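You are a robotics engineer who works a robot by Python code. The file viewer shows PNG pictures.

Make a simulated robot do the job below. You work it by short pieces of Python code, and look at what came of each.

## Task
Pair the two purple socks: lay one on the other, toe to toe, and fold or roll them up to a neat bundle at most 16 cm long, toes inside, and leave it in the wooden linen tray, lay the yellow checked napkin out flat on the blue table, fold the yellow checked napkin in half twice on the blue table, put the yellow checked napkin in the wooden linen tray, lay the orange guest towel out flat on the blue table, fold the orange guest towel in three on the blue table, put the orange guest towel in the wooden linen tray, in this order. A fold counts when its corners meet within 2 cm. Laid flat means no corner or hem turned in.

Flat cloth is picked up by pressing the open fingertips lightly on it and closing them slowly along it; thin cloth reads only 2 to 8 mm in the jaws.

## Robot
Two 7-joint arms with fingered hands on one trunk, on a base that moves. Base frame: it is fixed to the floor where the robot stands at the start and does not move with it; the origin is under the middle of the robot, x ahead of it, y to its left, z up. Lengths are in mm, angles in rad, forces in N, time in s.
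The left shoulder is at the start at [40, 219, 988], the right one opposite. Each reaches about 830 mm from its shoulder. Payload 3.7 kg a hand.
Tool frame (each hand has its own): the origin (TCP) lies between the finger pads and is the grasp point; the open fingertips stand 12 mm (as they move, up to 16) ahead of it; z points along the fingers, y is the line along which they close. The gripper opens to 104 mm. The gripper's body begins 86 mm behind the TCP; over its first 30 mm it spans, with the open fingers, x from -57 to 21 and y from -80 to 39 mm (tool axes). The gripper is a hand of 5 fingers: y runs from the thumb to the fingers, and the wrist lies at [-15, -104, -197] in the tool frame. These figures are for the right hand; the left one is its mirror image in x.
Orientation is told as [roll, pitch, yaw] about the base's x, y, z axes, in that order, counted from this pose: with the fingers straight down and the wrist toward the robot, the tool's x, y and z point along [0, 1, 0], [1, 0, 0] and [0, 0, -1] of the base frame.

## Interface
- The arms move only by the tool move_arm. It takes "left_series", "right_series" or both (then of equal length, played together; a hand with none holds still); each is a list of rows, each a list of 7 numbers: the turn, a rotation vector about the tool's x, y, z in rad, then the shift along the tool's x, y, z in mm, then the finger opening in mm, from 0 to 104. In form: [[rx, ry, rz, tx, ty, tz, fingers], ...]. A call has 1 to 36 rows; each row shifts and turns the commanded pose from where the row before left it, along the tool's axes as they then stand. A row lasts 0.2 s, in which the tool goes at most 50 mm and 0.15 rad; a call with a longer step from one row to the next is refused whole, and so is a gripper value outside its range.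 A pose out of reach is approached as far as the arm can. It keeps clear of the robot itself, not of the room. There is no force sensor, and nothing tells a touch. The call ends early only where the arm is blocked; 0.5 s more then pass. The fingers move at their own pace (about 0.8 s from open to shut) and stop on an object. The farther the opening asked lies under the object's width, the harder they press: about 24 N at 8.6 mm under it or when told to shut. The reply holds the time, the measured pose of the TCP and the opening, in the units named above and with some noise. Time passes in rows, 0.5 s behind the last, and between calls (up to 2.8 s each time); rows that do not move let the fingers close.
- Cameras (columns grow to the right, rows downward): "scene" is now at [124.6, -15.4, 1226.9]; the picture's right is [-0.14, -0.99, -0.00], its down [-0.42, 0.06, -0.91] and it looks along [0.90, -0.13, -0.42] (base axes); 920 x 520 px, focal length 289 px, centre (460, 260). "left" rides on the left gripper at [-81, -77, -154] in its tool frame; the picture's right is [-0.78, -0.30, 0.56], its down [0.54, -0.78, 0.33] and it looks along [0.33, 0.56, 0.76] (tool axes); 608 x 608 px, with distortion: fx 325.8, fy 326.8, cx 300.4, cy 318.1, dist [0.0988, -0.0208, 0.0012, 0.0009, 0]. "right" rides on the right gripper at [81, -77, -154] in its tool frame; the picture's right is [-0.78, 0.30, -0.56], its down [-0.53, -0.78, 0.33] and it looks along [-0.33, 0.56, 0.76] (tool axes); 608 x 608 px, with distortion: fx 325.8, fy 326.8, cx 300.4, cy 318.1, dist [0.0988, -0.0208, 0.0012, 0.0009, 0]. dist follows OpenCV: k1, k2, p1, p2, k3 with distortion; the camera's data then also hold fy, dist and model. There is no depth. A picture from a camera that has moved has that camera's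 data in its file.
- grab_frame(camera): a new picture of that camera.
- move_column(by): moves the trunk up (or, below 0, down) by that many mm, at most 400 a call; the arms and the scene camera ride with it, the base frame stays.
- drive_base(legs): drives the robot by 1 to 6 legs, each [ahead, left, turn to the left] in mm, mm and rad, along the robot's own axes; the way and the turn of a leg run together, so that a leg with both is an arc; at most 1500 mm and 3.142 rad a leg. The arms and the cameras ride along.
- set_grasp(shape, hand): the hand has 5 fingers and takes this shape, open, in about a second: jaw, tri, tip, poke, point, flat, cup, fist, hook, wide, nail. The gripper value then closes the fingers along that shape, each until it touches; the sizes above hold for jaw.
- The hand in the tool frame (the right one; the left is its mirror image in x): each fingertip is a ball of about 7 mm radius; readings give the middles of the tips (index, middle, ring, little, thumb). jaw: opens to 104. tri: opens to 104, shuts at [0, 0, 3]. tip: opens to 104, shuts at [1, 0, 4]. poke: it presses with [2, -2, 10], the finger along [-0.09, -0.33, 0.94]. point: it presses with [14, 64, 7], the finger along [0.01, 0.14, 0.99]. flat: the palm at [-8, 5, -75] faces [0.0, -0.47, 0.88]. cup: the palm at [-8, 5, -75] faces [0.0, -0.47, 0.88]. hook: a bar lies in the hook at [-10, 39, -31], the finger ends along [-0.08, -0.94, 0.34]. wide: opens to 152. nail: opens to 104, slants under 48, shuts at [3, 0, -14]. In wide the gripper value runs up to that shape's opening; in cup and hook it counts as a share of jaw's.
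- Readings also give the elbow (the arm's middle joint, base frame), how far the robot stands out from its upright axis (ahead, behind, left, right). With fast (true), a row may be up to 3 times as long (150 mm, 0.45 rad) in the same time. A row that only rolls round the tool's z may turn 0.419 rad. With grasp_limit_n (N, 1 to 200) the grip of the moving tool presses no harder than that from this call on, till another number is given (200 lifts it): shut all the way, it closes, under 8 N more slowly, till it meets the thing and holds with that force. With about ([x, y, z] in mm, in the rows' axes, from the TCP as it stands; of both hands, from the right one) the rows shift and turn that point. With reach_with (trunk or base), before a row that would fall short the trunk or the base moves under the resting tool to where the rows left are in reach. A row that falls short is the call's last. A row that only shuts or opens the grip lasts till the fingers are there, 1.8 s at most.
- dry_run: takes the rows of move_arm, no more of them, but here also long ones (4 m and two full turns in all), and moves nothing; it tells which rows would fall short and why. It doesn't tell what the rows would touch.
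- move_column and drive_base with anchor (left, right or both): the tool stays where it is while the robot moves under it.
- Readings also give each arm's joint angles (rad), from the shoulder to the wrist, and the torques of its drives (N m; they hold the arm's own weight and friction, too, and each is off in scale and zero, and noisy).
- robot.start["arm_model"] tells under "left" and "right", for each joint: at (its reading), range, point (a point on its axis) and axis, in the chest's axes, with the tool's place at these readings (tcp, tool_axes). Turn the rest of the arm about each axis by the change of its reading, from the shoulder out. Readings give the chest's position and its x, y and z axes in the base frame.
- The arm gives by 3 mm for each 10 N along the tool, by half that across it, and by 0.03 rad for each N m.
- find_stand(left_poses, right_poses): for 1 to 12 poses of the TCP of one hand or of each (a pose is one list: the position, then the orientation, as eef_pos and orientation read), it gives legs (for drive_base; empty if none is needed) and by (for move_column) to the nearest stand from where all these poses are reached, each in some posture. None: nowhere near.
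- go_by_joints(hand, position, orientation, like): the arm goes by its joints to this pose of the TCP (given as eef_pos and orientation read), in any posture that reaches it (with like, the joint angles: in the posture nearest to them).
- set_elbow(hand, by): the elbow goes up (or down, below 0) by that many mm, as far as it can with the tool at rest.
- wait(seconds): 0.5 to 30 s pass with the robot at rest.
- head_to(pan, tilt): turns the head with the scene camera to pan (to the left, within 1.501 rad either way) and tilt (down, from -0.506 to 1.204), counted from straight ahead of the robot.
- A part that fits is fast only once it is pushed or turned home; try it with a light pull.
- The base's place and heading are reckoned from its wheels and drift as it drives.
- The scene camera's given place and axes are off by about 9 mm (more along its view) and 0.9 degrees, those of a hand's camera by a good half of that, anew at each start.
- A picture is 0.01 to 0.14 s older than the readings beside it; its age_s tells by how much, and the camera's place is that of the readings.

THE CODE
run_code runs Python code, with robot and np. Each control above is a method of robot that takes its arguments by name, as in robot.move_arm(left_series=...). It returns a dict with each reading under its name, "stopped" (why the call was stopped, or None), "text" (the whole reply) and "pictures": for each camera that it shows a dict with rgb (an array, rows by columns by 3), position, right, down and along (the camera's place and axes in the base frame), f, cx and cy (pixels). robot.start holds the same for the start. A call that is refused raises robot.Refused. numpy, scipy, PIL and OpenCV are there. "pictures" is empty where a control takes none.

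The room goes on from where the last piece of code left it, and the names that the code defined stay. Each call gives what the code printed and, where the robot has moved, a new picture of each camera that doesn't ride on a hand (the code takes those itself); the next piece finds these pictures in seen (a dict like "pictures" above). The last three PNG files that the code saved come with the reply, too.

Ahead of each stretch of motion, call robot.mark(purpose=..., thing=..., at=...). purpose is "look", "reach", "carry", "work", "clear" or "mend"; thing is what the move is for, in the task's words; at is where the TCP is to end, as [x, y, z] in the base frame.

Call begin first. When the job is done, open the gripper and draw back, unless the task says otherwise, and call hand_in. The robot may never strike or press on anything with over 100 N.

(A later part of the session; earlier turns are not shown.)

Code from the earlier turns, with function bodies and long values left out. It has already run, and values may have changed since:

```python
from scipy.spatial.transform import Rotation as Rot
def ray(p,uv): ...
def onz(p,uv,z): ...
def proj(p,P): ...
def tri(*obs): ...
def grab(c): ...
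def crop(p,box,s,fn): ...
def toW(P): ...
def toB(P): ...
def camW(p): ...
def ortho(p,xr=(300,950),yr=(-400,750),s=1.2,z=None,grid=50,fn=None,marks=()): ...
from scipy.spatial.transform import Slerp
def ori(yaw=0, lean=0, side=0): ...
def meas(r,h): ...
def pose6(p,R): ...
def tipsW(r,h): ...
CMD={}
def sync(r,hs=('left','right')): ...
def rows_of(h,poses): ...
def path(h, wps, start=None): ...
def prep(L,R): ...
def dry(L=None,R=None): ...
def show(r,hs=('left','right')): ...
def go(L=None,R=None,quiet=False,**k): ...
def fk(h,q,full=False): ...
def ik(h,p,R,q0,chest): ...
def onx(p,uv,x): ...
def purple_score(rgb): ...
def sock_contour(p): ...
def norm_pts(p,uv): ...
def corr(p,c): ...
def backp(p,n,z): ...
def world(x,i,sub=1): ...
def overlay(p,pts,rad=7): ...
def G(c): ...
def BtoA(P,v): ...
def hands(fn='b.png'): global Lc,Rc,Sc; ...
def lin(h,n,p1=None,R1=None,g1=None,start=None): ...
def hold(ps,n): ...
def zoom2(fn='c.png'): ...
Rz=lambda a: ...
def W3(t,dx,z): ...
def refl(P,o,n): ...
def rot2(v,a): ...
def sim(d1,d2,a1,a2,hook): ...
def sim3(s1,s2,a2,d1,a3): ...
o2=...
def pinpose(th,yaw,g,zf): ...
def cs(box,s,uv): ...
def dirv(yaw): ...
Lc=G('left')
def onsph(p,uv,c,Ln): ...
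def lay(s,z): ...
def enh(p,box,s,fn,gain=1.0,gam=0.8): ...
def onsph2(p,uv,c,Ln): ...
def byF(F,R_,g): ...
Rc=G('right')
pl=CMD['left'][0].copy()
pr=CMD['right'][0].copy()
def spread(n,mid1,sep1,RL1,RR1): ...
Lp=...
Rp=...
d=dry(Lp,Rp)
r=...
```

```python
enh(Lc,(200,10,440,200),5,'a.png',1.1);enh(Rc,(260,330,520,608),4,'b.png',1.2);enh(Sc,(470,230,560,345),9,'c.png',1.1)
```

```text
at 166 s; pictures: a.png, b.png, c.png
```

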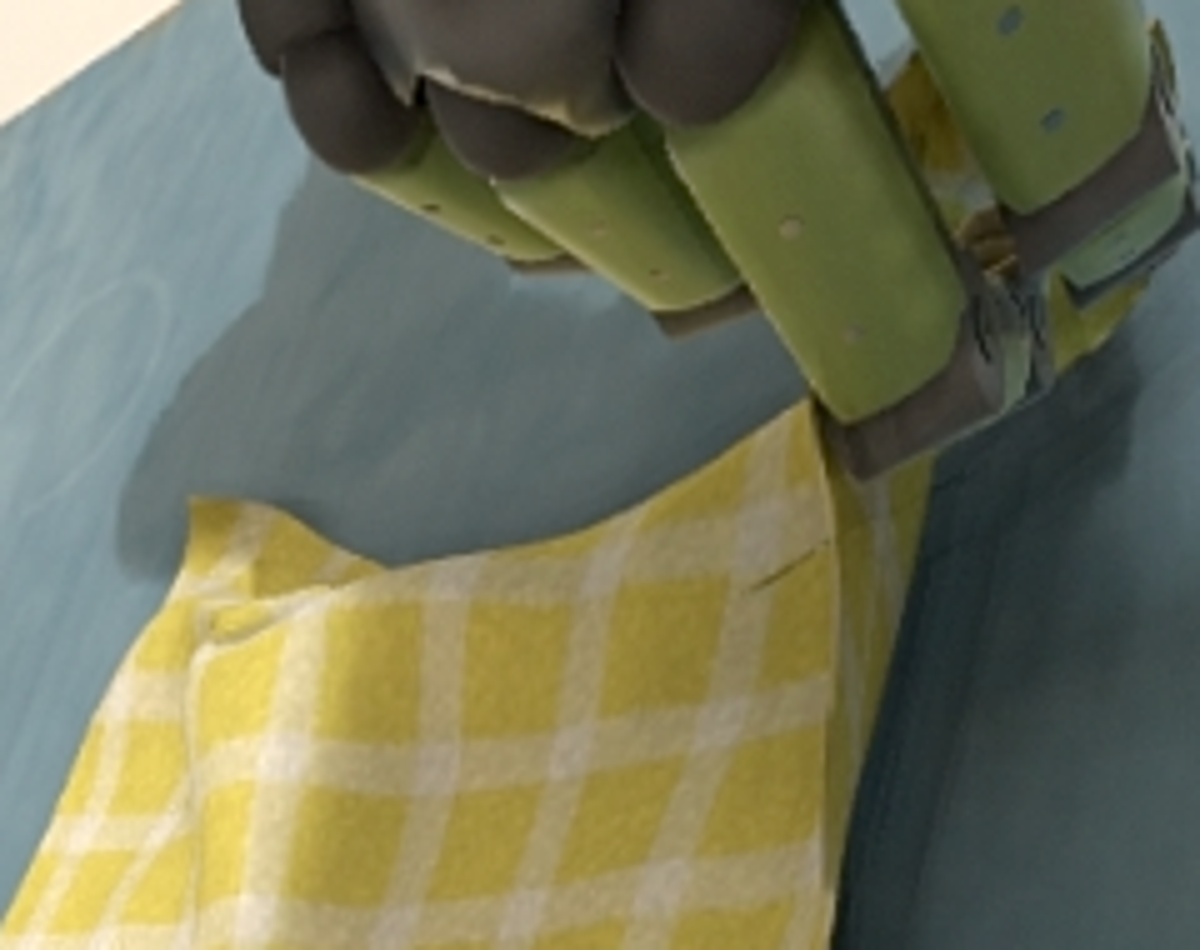

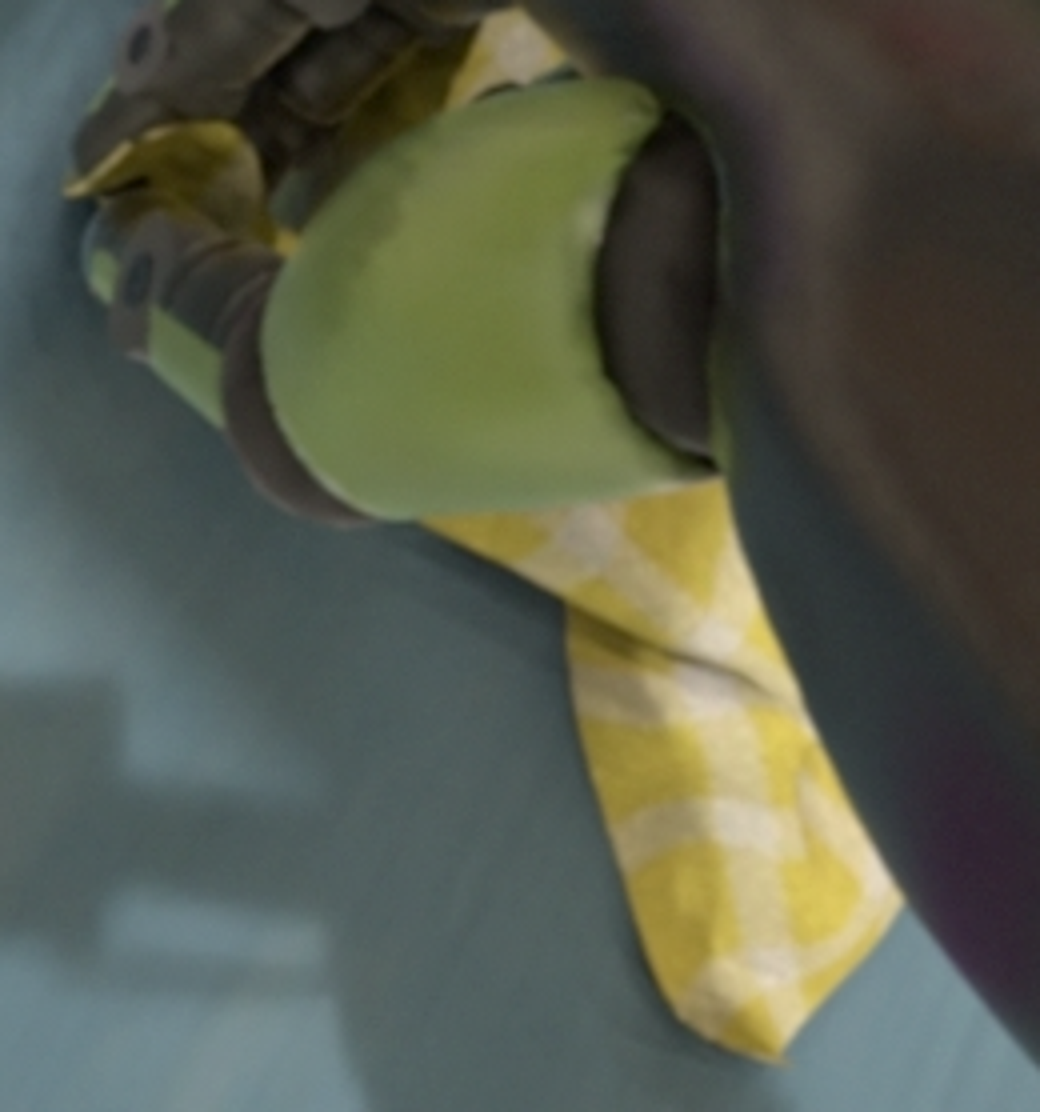

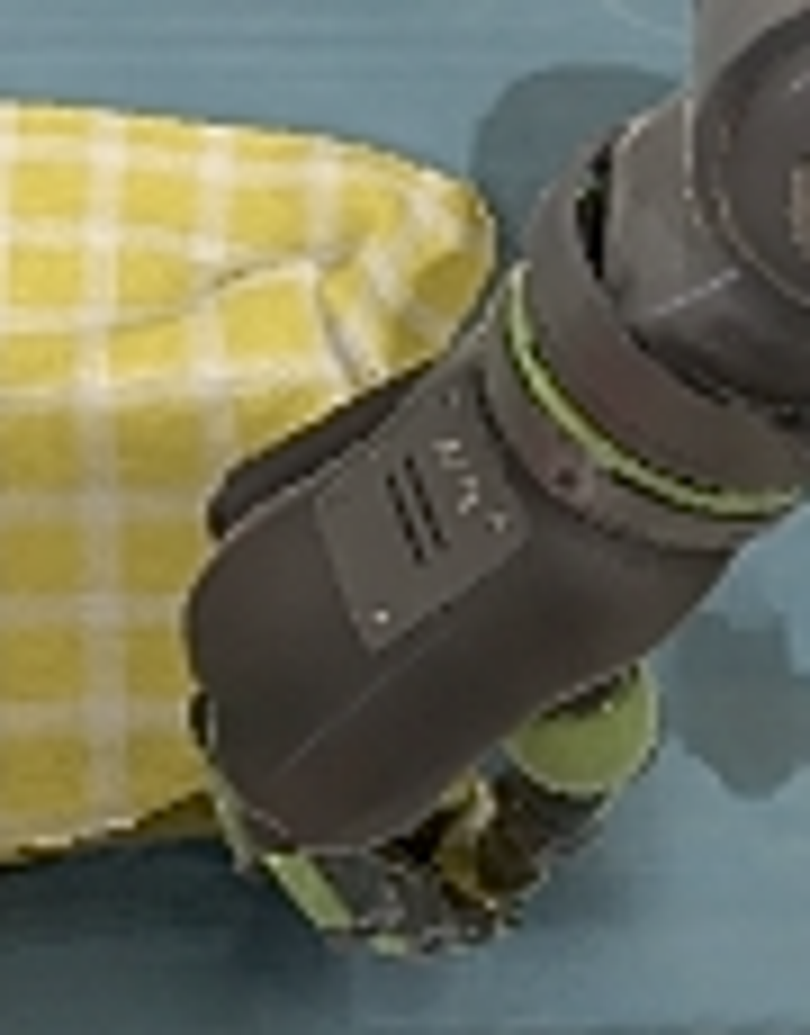

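```python
robot.mark(purpose="clear",thing="right corner of the yellow checked napkin",at=list(toB([462,-200,830])))
Lp=path('left',[(4,[470,113,778],None,0)])
Rp=path('right',[(3,[468,-113,780],ori(100,-12),0)])
Rp+=lin('right',3,[468,-128,778],ori(98,-8),24,start=Rp[-1])
Rp+=path('right',[(6,[464,-182,778],ori(90,-4),28),(5,[470,-215,840],ori(65,0),30)],start=Rp[-1])
r=go(Lp,Rp);hands();ortho(Sc,xr=(400,820),yr=(-250,250),s=2.4,z=762,fn='a.png',grid=50)
```

```text
t 170.6
left at [468.1 113.  778.3] err [-1.9  0.   0.3] rot err(mrad) [ 3.   2.7 -1.2] w 0.2 cmd 0.0 tipz [774.1 774.4 841.5 847.3 774.8]
    q [1.222, 1.031, -1.669, 2.388, 0.744, -0.909, 0.719] tau [8.92, 2.36, 5.52, 2.74, -0.63, 0.48, 0.02]
right at [ 468.9 -215.   839.1] err [-1.1  0.  -0.9] rot err(mrad) [-0.   0.  -5.5] w 29.7 cmd 30.0 tipz [835.  835.  894.1 900.5 836.3]
    q [1.066, 1.415, -1.229, 2.3, 1.604, -0.883, -0.325] tau [5.38, 3.96, 6.23, 0.72, 0.23, 0.57, 0.06]
at 171 s; pictures: scene, b.png, a.png
```

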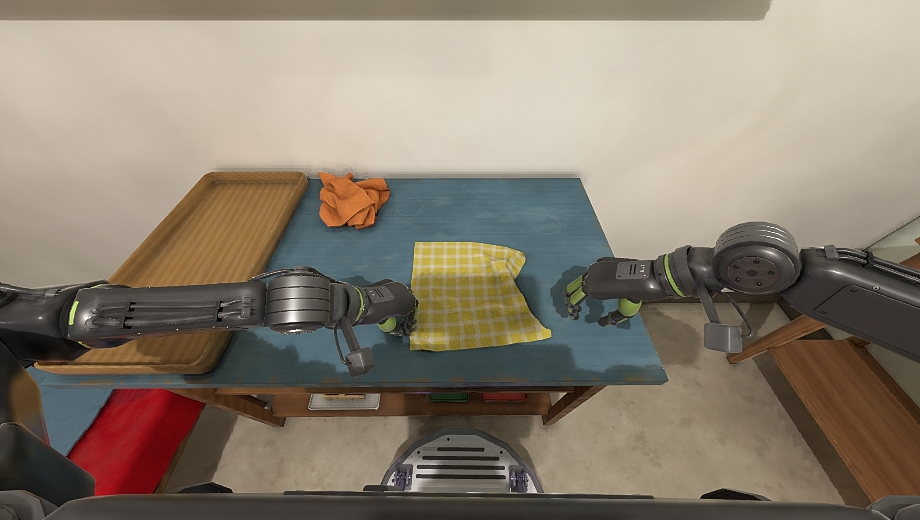

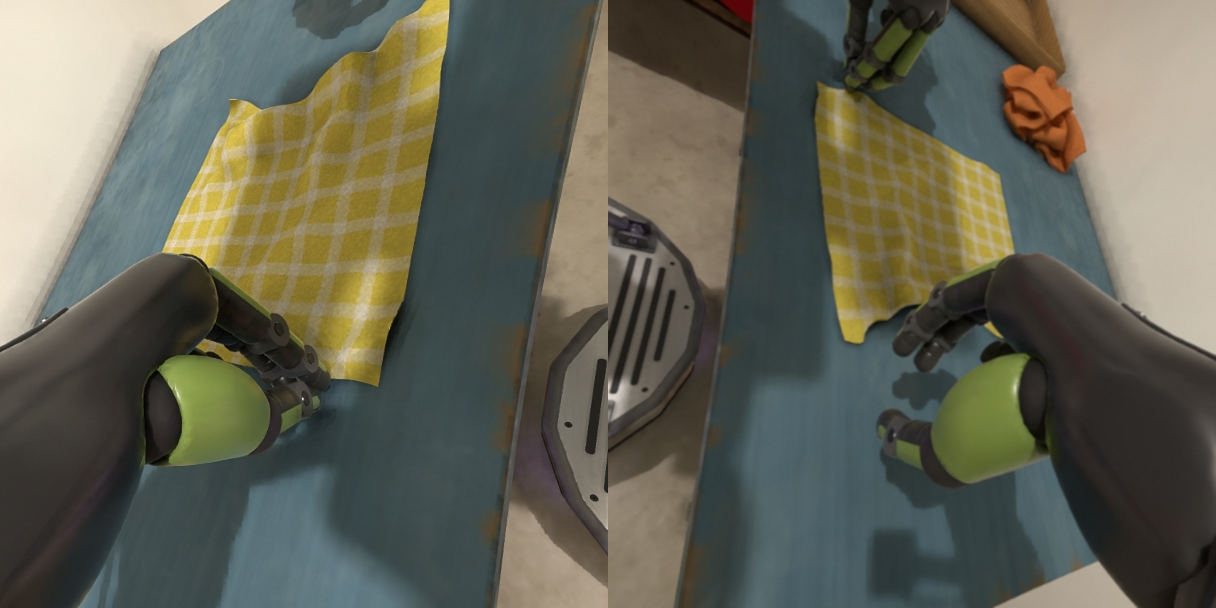

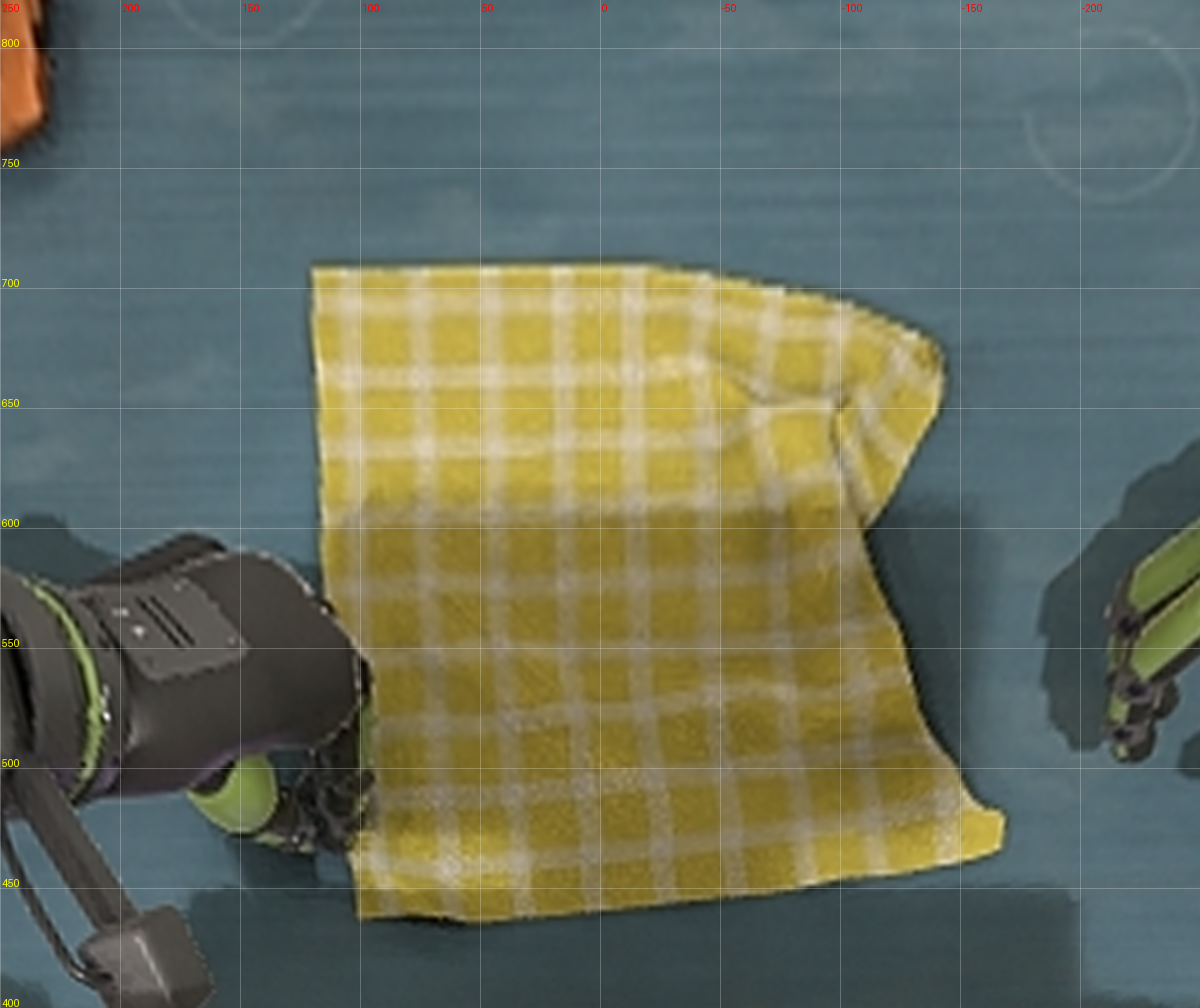

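```python
robot.mark(purpose="mend",thing="rolled right hem of the yellow checked napkin",at=list(toB([660,-129,772])))
Lp=path('left',[(3,[466,110,815],ori(-50),14),(7,[466,-100,820],ori(-66),14),(3,[468,-120,795],ori(-68),14)])
Rp=path('right',[(8,[630,-160,850],ori(70),10),(3,[652,-133,815],ori(70),10)])
d=dry(Lp,Rp)
if 'short' not in d['text']:
    r=go(Lp,Rp);hands();o2([Rc,Lc],(430,740),(-200,20),764,s=3)
```

```text
left_series 13 max step 41.8 max turn 0.040
right_series 13 max step 25.9 max turn 0.011
every row is in reach
left fingertips at the last pose, as now bent (base frame): [[597.0, -764.0, 792.0], [614.0, -762.0, 792.0], [631.0, -755.0, 861.0], [643.0, -752.0, 866.0], [605.0, -757.0, 793.0]]
right fingertips at the last pose, as now bent (base frame): [[782.0, -812.0, 811.0], [795.0, -824.0, 811.0], [789.0, -856.0, 870.0], [798.0, -863.0, 877.0], [761.0, -851.0, 812.0]]
t 174.4
left at [ 466.6 -119.6  797.2] err [-1.4  0.4  2.2] rot err(mrad) [4.6 7.3 2.8] w 13.9 cmd 14.0 tipz [792.4 793.4 851.8 858.9 793.3]
    q [1.326, 0.232, -1.646, 1.979, 0.911, -1.021, 0.689] tau [12.26, -0.3, 6.95, 2.08, -0.71, 0.51, 0.11]
right at [ 652.7 -134.7  815.8] err [ 0.7 -1.7  0.8] rot err(mrad) [-1.3 -0.6 -1.7] w 8.6 cmd 10.0 tipz [812.5 812.  871.6 877.2 813.2]
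    q [1.23, 0.77, -1.293, 1.566, 1.642, -1.031, -0.543] tau [12.23, 1.77, 7.84, 1.41, 0.25, 0.54, 0.06]
at 174 s; pictures: scene, b.png, a.png
```

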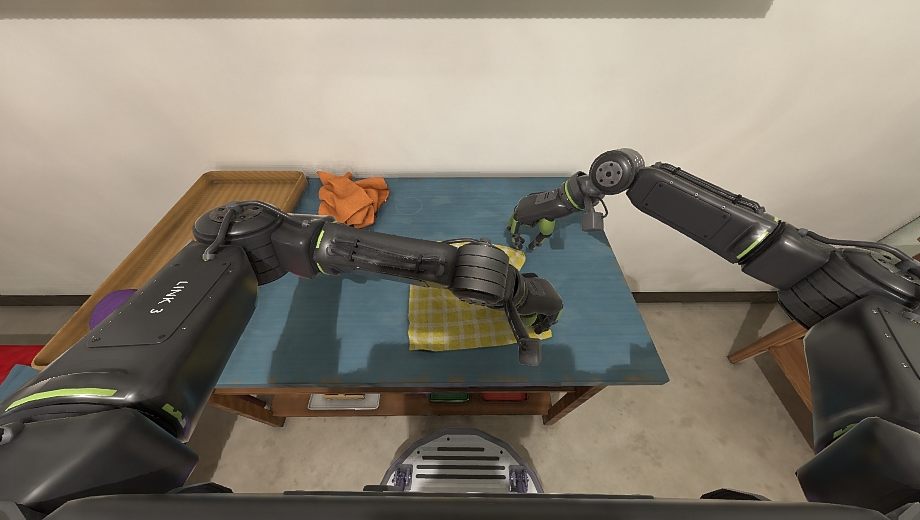

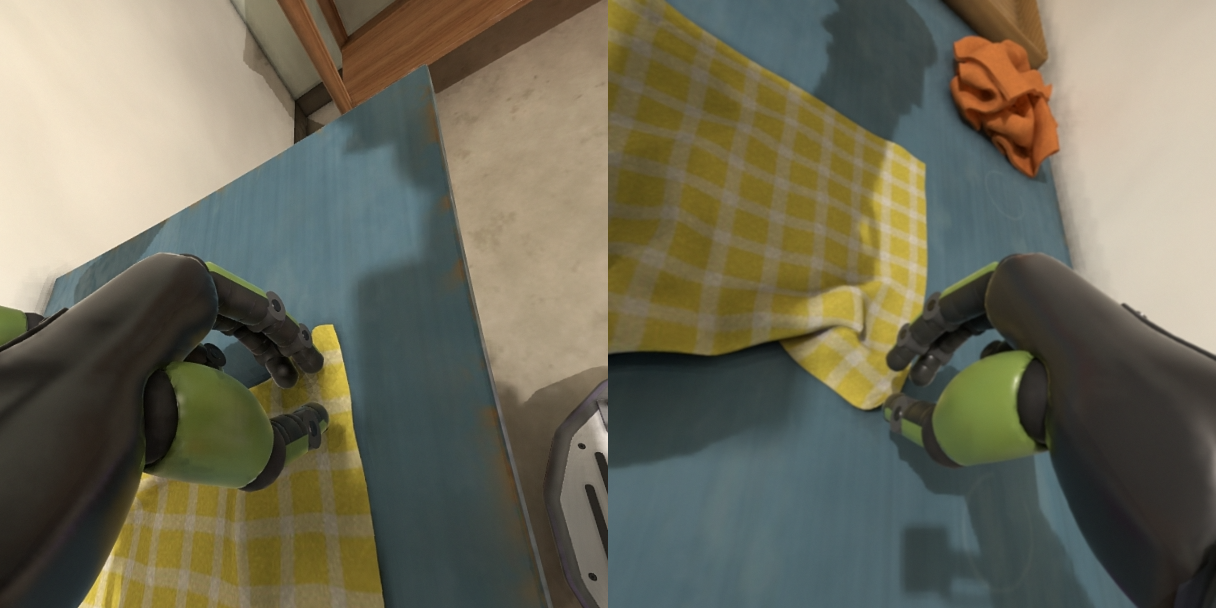

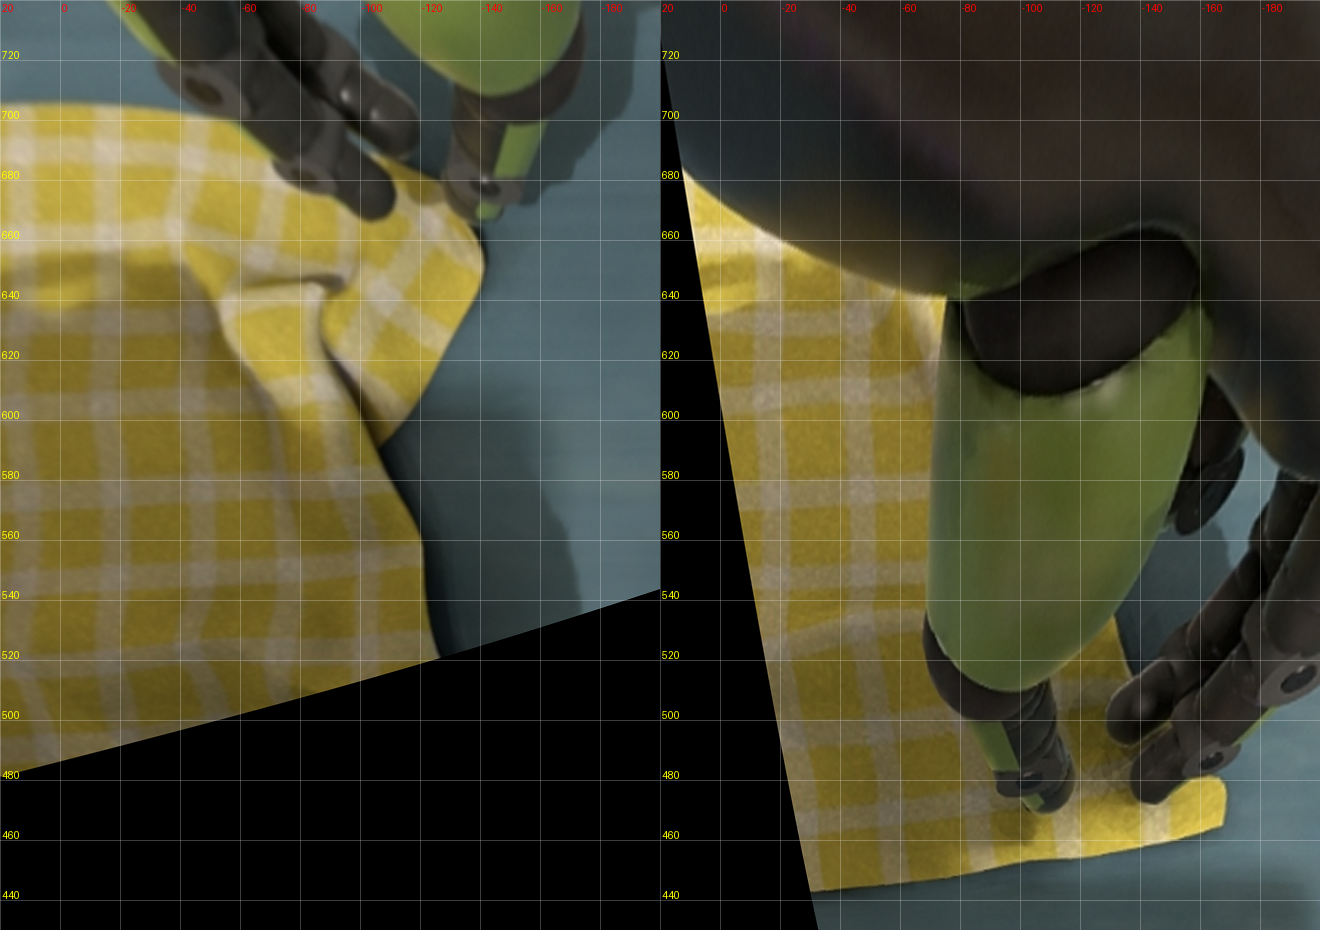

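```python
def adj(r,hs=('left','right'),k=0.7):
    for h in hs:
        p,R_,g=CMD[h];pm,Rm_,_=meas(r,h);e=Rot.from_matrix(Rm_@R_.T).as_rotvec()
        CMD[h]=(p+k*(pm-p),Rot.from_rotvec(0.5*e).as_matrix()@R_,g)
adj(r)
Lp=path('left',[(4,[465,-110,770.3],ori(-68),14)])
Rp=path('right',[(3,[655,-122,780],ori(70),10),(2,[655,-122,771.2],None,10)])
Rp+=path('right',[(8,[713,-134,771.2],ori(100),10)],start=Rp[-1])
r=go(Lp,Rp);hands();o2([Rc,Sc],(430,760),(-200,20),763,s=3)
```

```text
t 177.5
left at [ 465.5 -110.3  772.4] err [ 0.5 -0.3  2.1] rot err(mrad) [-6.9 -1.7  2.8] w 13.6 cmd 14.0 tipz [767.8 768.8 827.  834.1 768.3]
    q [1.271, 0.264, -1.677, 1.984, 0.833, -0.984, 0.688] tau [10.84, 0.9, 3.92, 1.21, -0.28, -0.17, -0.01]
right at [ 711.2 -133.   772.5] err [-1.8  1.   1.3] rot err(mrad) [ 2.   0.3 -3.3] w 9.6 cmd 10.0 tipz [769.2 768.7 828.3 833.9 769.6]
    q [1.253, 0.374, -1.225, 0.759, 1.85, -1.412, -1.464] tau [13.91, 0.93, 3.54, 1.73, -0.05, 0.12, -0.02]
at 178 s; pictures: scene, b.png, a.png
```

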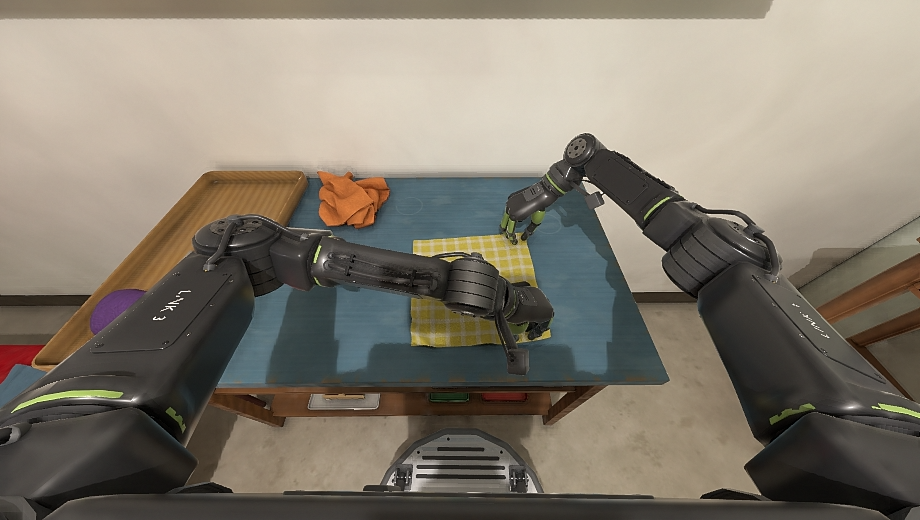

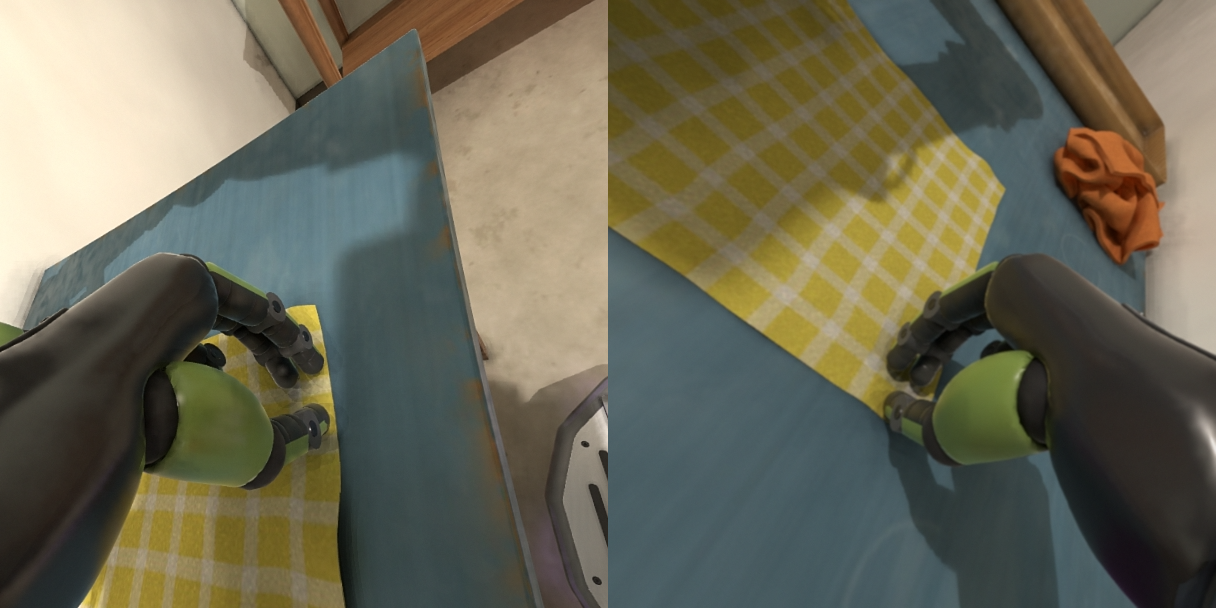

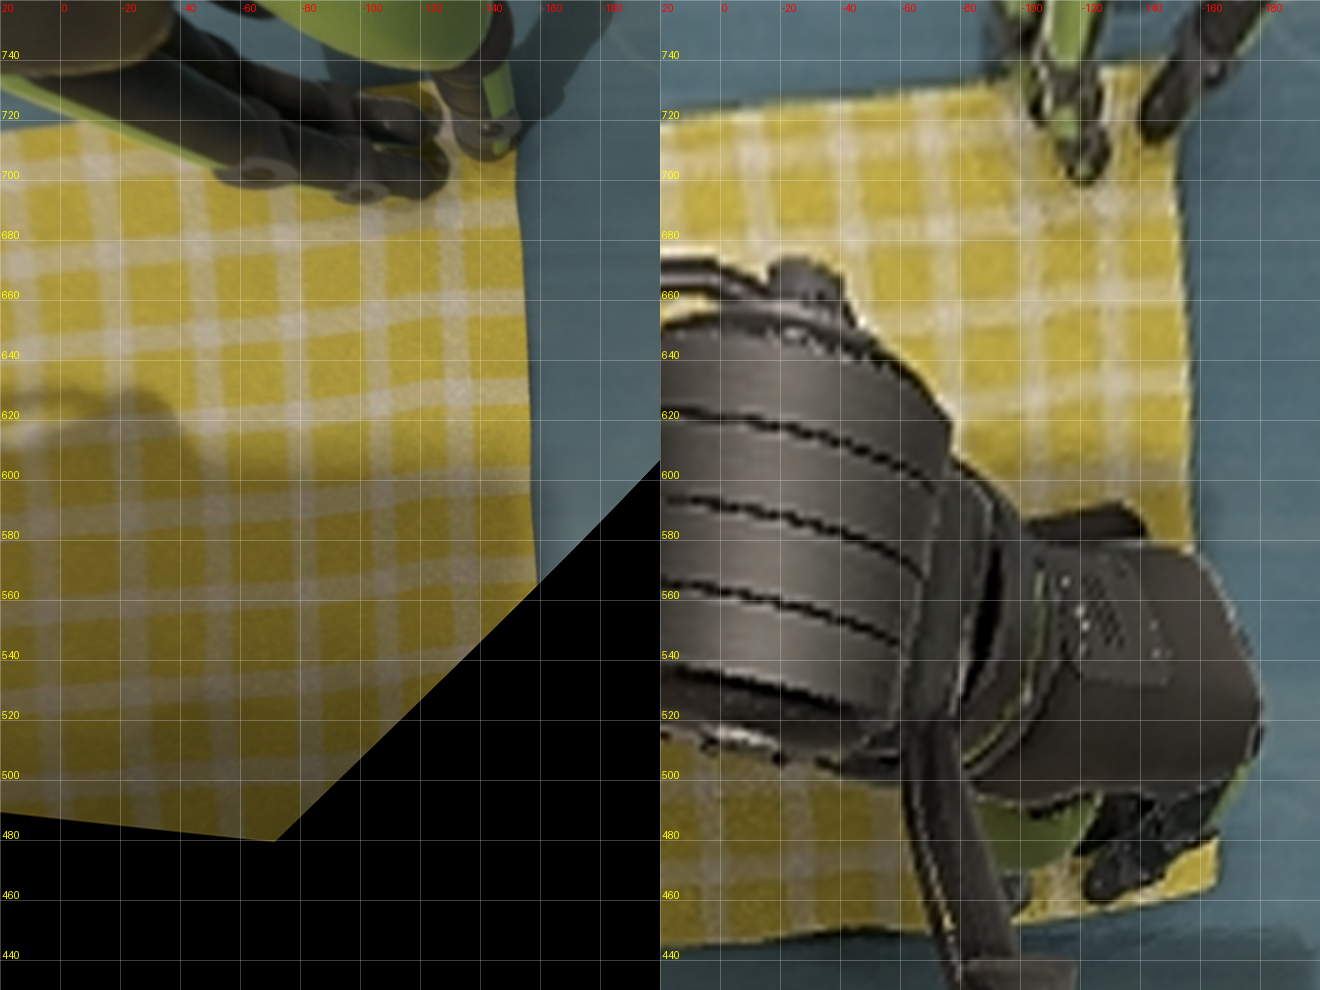

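```python
robot.mark(purpose="clear",thing="yellow checked napkin, laid flat",at=list(toB([455,115,850])))
Lp=path('left',[(3,[464,-106,810],None,18),(8,[450,125,850],ori(-45),30)])
Rp=path('right',[(3,[708,-136,812],None,14),(4,[640,-190,855],ori(75),24),(6,[470,-190,850],ori(48),30)])
d=dry(Lp,Rp)
if 'short' not in d['text']:
    r=go(hold(Lp,4),Rp);adj(r);hands();ortho(Sc,xr=(400,820),yr=(-250,250),s=2.4,z=762,fn='a.png',grid=50)
```

```text
left_series 13 max step 40.1 max turn 0.050
right_series 13 max step 34.6 max turn 0.109
left hand would fall short: row 10, 11 (row 10: joint 4 at its end (1 is at the shoulder); short by 7.0 mm and 0.017 rad; the last pose is in reach with the trunk moved by 50.0 mm; with reach_with the robot looks for a place from which the rows are in reach)
left fingertips at the last pose, as now bent (base frame): [[668.0, -539.0, 845.0], [684.0, -533.0, 845.0], [690.0, -506.0, 904.0], [699.0, -500.0, 911.0], [664.0, -510.0, 846.0]]
right fingertips at the last pose, as now bent (base frame): [[590.0, -813.0, 846.0], [599.0, -829.0, 846.0], [590.0, -853.0, 905.0], [595.0, -863.0, 912.0], [574.0, -833.0, 847.0]]
at 178 s; pictures: scene
```

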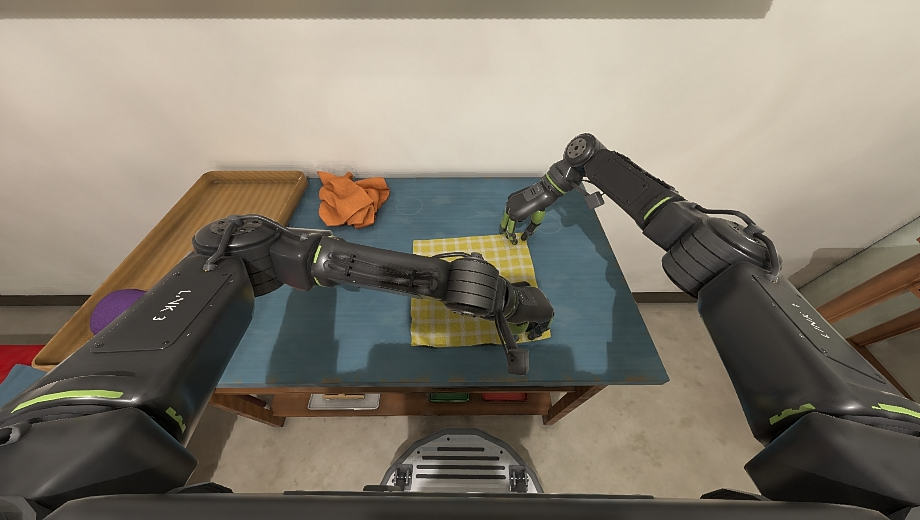

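```python
Lp=path('left',[(3,[465,-106,808],None,18),(8,[468,120,832],ori(-48),30)])
Rp=path('right',[(3,[708,-136,812],None,14),(4,[640,-190,850],ori(75),24),(6,[478,-185,832],ori(48),30)])
d=dry(Lp,Rp)
if 'short' not in d['text']:
    r=go(hold(Lp,4),Rp);adj(r);hands();ortho(Sc,xr=(400,820),yr=(-250,250),s=2.4,z=762,fn='a.png',grid=50)
```

```text
left_series 13 max step 39.0 max turn 0.044
right_series 13 max step 33.1 max turn 0.109
every row is in reach
left fingertips at the last pose, as now bent (base frame): [[683.0, -550.0, 827.0], [699.0, -544.0, 827.0], [706.0, -518.0, 886.0], [716.0, -513.0, 893.0], [680.0, -520.0, 828.0]]
right fingertips at the last pose, as now bent (base frame): [[600.0, -811.0, 828.0], [608.0, -827.0, 828.0], [599.0, -850.0, 887.0], [604.0, -860.0, 894.0], [583.0, -831.0, 829.0]]
t 180.8
left at [468.6 120.3 831. ] err [ 0.6  0.3 -1. ] rot err(mrad) [-4.3 -1.2 -4.2] w 26.9 cmd 30.0 tipz [827.2 827.6 885.6 892.7 828.9]
    q [1.363, 1.084, -1.604, 2.456, 0.956, -0.963, 0.668] tau [8.93, 1.22, 5.12, 1.4, -0.54, 0.48, 0.11]
right at [ 478.  -185.7  832. ] err [-0.  -0.7 -0. ] rot err(mrad) [ 3.6 -1.9 -3.8] w 28.3 cmd 30.0 tipz [828.1 827.7 887.7 893.3 828.5]
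    q [1.059, 1.323, -1.262, 2.412, 1.162, -0.908, 0.311] tau [6.13, 2.9, 6.49, 0.61, -0.16, 0.54, -0.04]
at 181 s; pictures: scene, b.png, a.png
```

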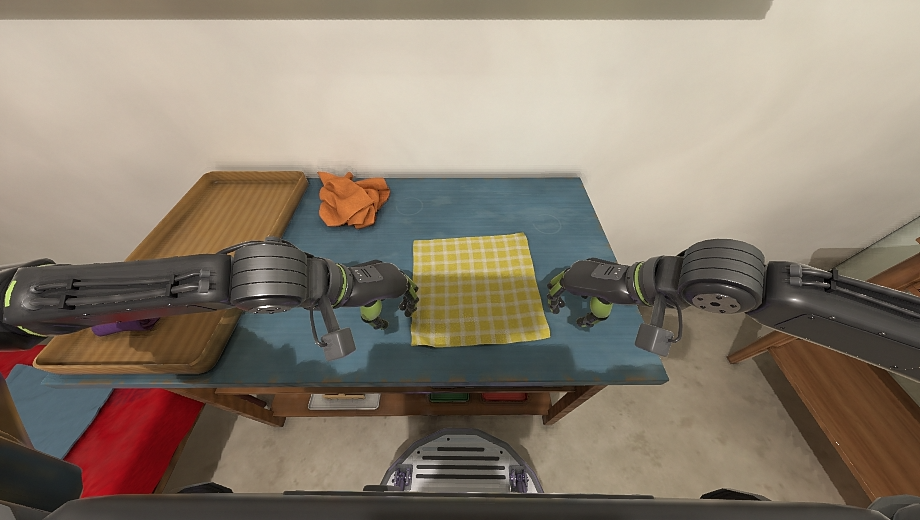

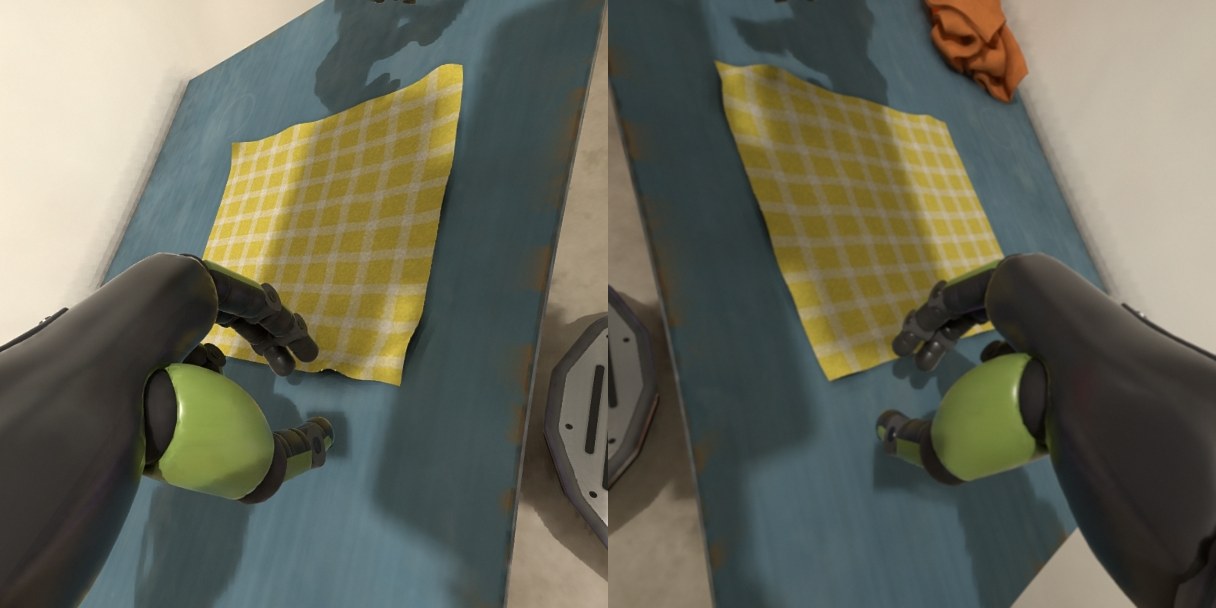

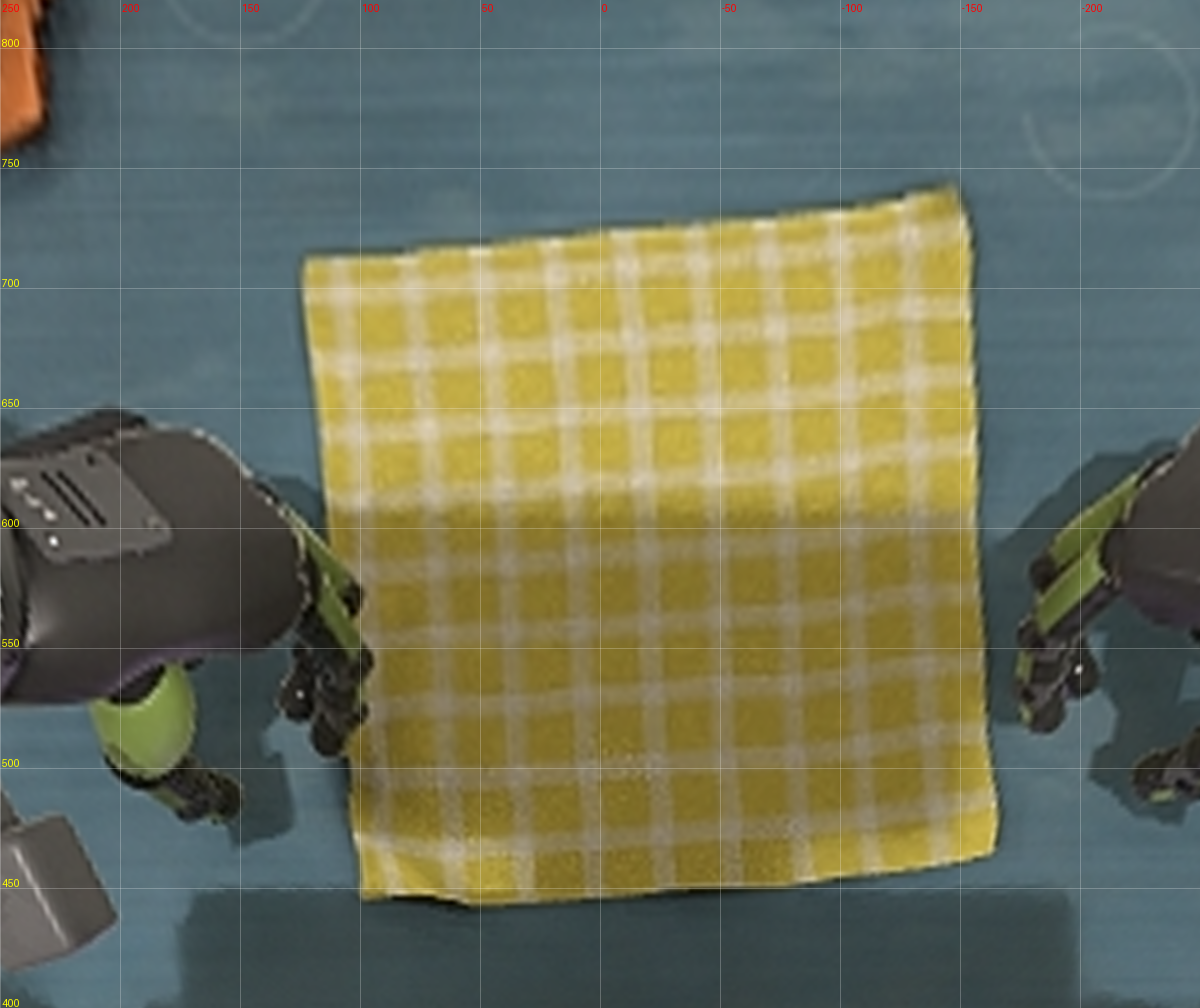

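```python
def ymask(rgb):
    f=rgb.astype(np.float32);return (f[...,0]>f[...,2]*1.03)&(f[...,1]>f[...,2]*1.0)&(f[...,1]>f[...,0]*0.75)
NL=tri((Sc,tuple(proj(Sc,[445,99.5,762])[0])),(Lc,(400,386)),(Rc,(107,61)));NR=tri((Sc,tuple(proj(Sc,[464,-165,762])[0])),(Lc,(463,64)),(Rc,(222,381)))
FR=tri((Sc,tuple(proj(Sc,[742,-148,762])[0])),(Lc,(232,143)));FL=tri((Sc,tuple(proj(Sc,[712,123.5,762])[0])),(Rc,(338,123)))
print(NL,NR,FR,FL,sep='\n');print(onz(Lc,(400,386),762),onz(Rc,(222,381),762))
print('ripple',tri((Sc,tuple(proj(Sc,[447,80,762])[0])),(Lc,(406,350))))
```

```text
(array([444.6,  97.9, 761.7]), [1.6, 1.8, 1.1])
(array([ 462.6, -164.7,  764.1]), [0.6, 1.5, 1.1])
(array([ 723.6, -143.7,  778.8]), [1.7, 1.7])
(array([714.5, 123.7, 760.2]), [0.7, 0.7])
[443.   96.8 762. ] [ 464.7 -164.8  762. ]
ripple (array([437.4,  77. , 783.9]), [0.6, 0.6])
at 181 s; pictures: none, as the robot has not moved
```

```python
cNL=np.array([444,97.5,0]);cNR=np.array([463.5,-164.7,0]);cFL=np.array([713,123.5,0]);cFR=np.array([734,-146,0])
def pinch_rows(h,corner,yaw,g=34,inset=4,z=771.3,n0=4,shift=0.8,lean=0):
    u=dirv(yaw);p=np.array([corner[0],corner[1],z])+(inset+7+g/2)*u
    P=path(h,[(n0,p+[0,0,14],ori(yaw,lean),g),(3,p,None,g)])
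    P+=lin(h,7,p+shift*(g-4)/2*u,None,4,start=P[-1]);P+=hold(lin(h,1,None,None,0,start=P[-1]),2)
    return P
Lp=pinch_rows('left',cNL,-41);Rp=pinch_rows('right',cNR,49)
d=dry(Lp,Rp)
if 'short' not in d['text']:
    robot.mark(purpose="reach",thing="near corners of the yellow checked napkin",at=list(toB(Lp[-1][0])))
    r=go(Lp,Rp,grasp_limit_n=10);print(r['left_fingertips'],r['right_fingertips']);hands();zoom2()
```

```text
left_series 17 max step 19.3 max turn 0.031
right_series 17 max step 19.6 max turn 0.005
every row is in reach
left fingertips at the last pose, as now bent (base frame): [[678.0, -605.0, 767.0], [693.0, -597.0, 767.0], [693.0, -564.0, 826.0], [702.0, -557.0, 833.0], [664.0, -563.0, 768.0]]
right fingertips at the last pose, as now bent (base frame): [[635.0, -762.0, 767.0], [644.0, -778.0, 767.0], [627.0, -806.0, 826.0], [632.0, -816.0, 833.0], [602.0, -792.0, 768.0]]
t 185.0
left at [474.4  71.6 770.7] err [ 0.3  0.3 -0.6] rot err(mrad) [-3.5 -1.   0.6] w 9.4 cmd 0.0 tipz [767.5 769.  836.7 840.9 770.4]
    q [1.185, 0.838, -1.658, 2.367, 0.59, -1.093, 0.991] tau [9.9, 2.41, 4.83, 2.75, -0.72, 0.24, 0.08]
right at [ 489.3 -133.8  769.9] err [-0.4  0.7 -1.4] rot err(mrad) [ 5.5  1.8 -2.2] w 6.3 cmd 0.0 tipz [768.5 766.7 834.7 839.  770.4]
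    q [0.974, 1.091, -1.379, 2.314, 0.869, -0.904, 0.466] tau [7.26, 3.5, 6.21, 2.5, -0.19, 0.41, 0.05]
[[-8.0, 8.9, 3.2], [8.7, 8.8, 1.7], [25.7, -5.1, -66.1], [37.3, -5.9, -70.3], [-0.3, -5.0, 0.3]] [[7.7, 6.5, 1.5], [-8.0, 7.8, 3.2], [-24.7, -5.6, -64.9], [-36.9, -6.4, -69.3], [0.9, -2.0, -0.5]]
at 186 s; pictures: scene, b.png, c.png
```

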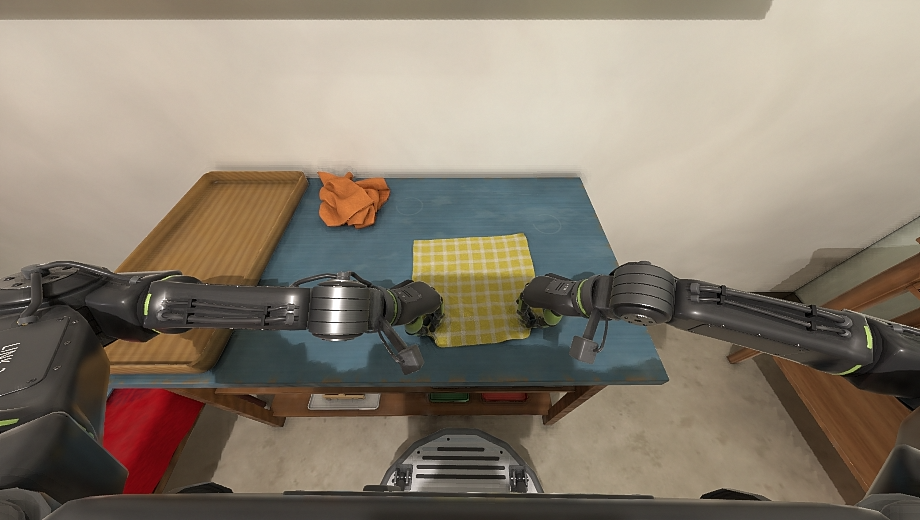

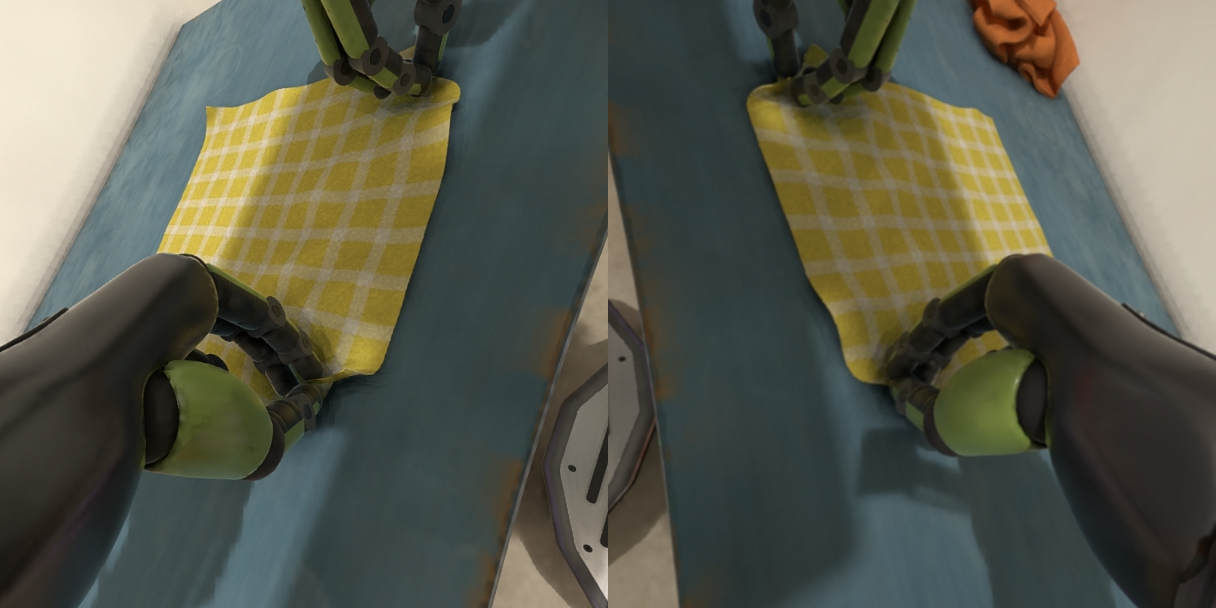

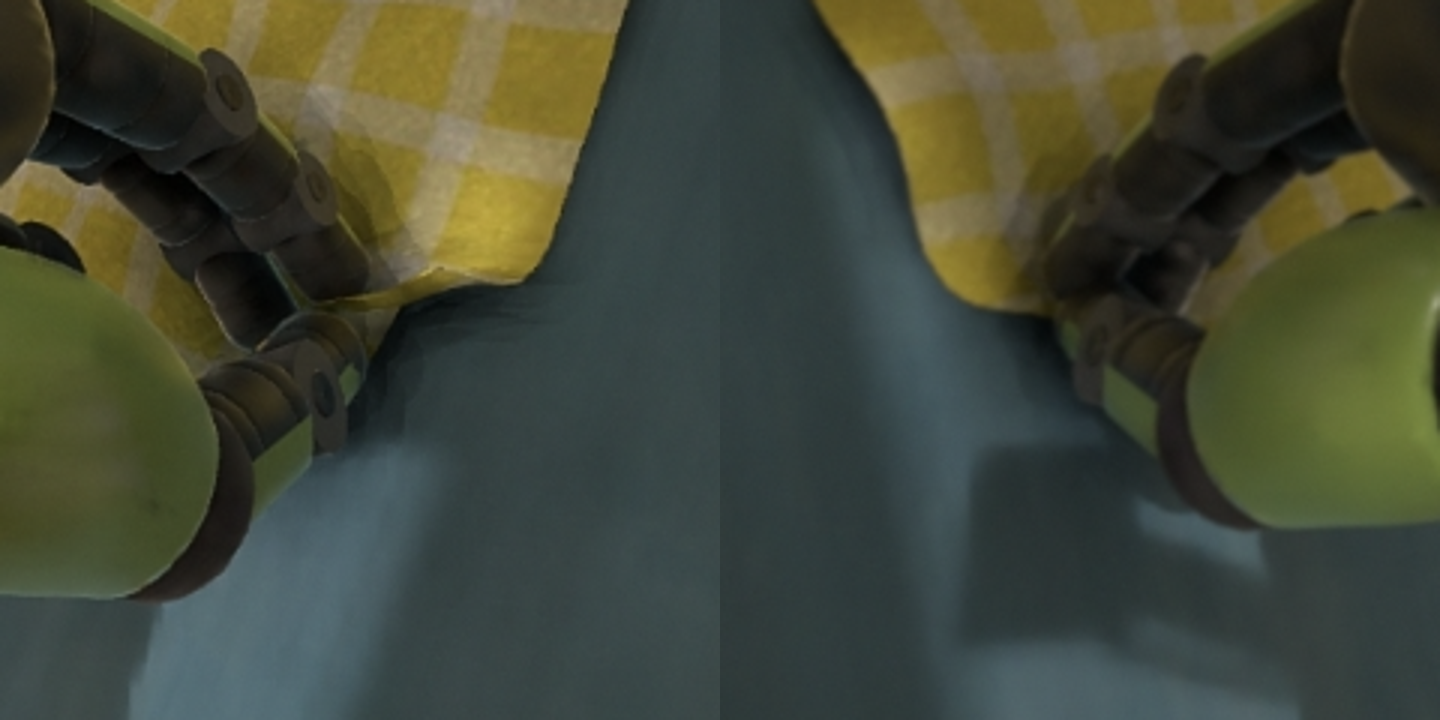

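```python
pL=CMD['left'][0].copy();pR=CMD['right'][0].copy();uf=dirv(4.5)
robot.mark(purpose="work",thing="fold the yellow checked napkin in half",at=list(toB(pL+195*uf+[0,0,10])))
r=go(path('left',[(4,pL+14*uf+[0,0,30],None,0)]),path('right',[(4,pR+14*uf+[0,0,30],None,0)]));print(r['left_fingertips'],r['right_fingertips']);hands();zoom2()
```

```text
t 186.8
left at [487.8  73.  800.4] err [-0.3  0.6 -0.9] rot err(mrad) [-3.5 -1.   0.6] w 6.7 cmd 0.0 tipz [797.7 798.3 866.4 870.6 799.1]
    q [1.265, 0.843, -1.607, 2.363, 0.726, -1.108, 0.948] tau [10.53, 2.28, 5.79, 2.47, -0.67, 0.32, 0.17]
right at [ 503.  -132.7  800.1] err [-0.7  0.7 -1.2] rot err(mrad) [ 4.   3.1 -2.2] w 1.1 cmd 0.0 tipz [797.3 798.1 864.9 869.2 800.1]
    q [1.052, 1.077, -1.335, 2.307, 0.986, -0.96, 0.435] tau [7.97, 3.1, 6.19, 1.63, -0.33, 0.59, 0.06]
[[-8.9, 7.9, 2.7], [8.6, 7.4, 2.1], [25.7, -5.1, -66.1], [37.3, -5.9, -70.3], [-1.9, -4.5, 1.3]] [[8.5, 4.8, 2.8], [-9.4, 4.3, 2.0], [-24.7, -5.6, -64.9], [-36.9, -6.4, -69.3], [1.4, -0.8, 0.0]]
at 187 s; pictures: scene, b.png, c.png
```

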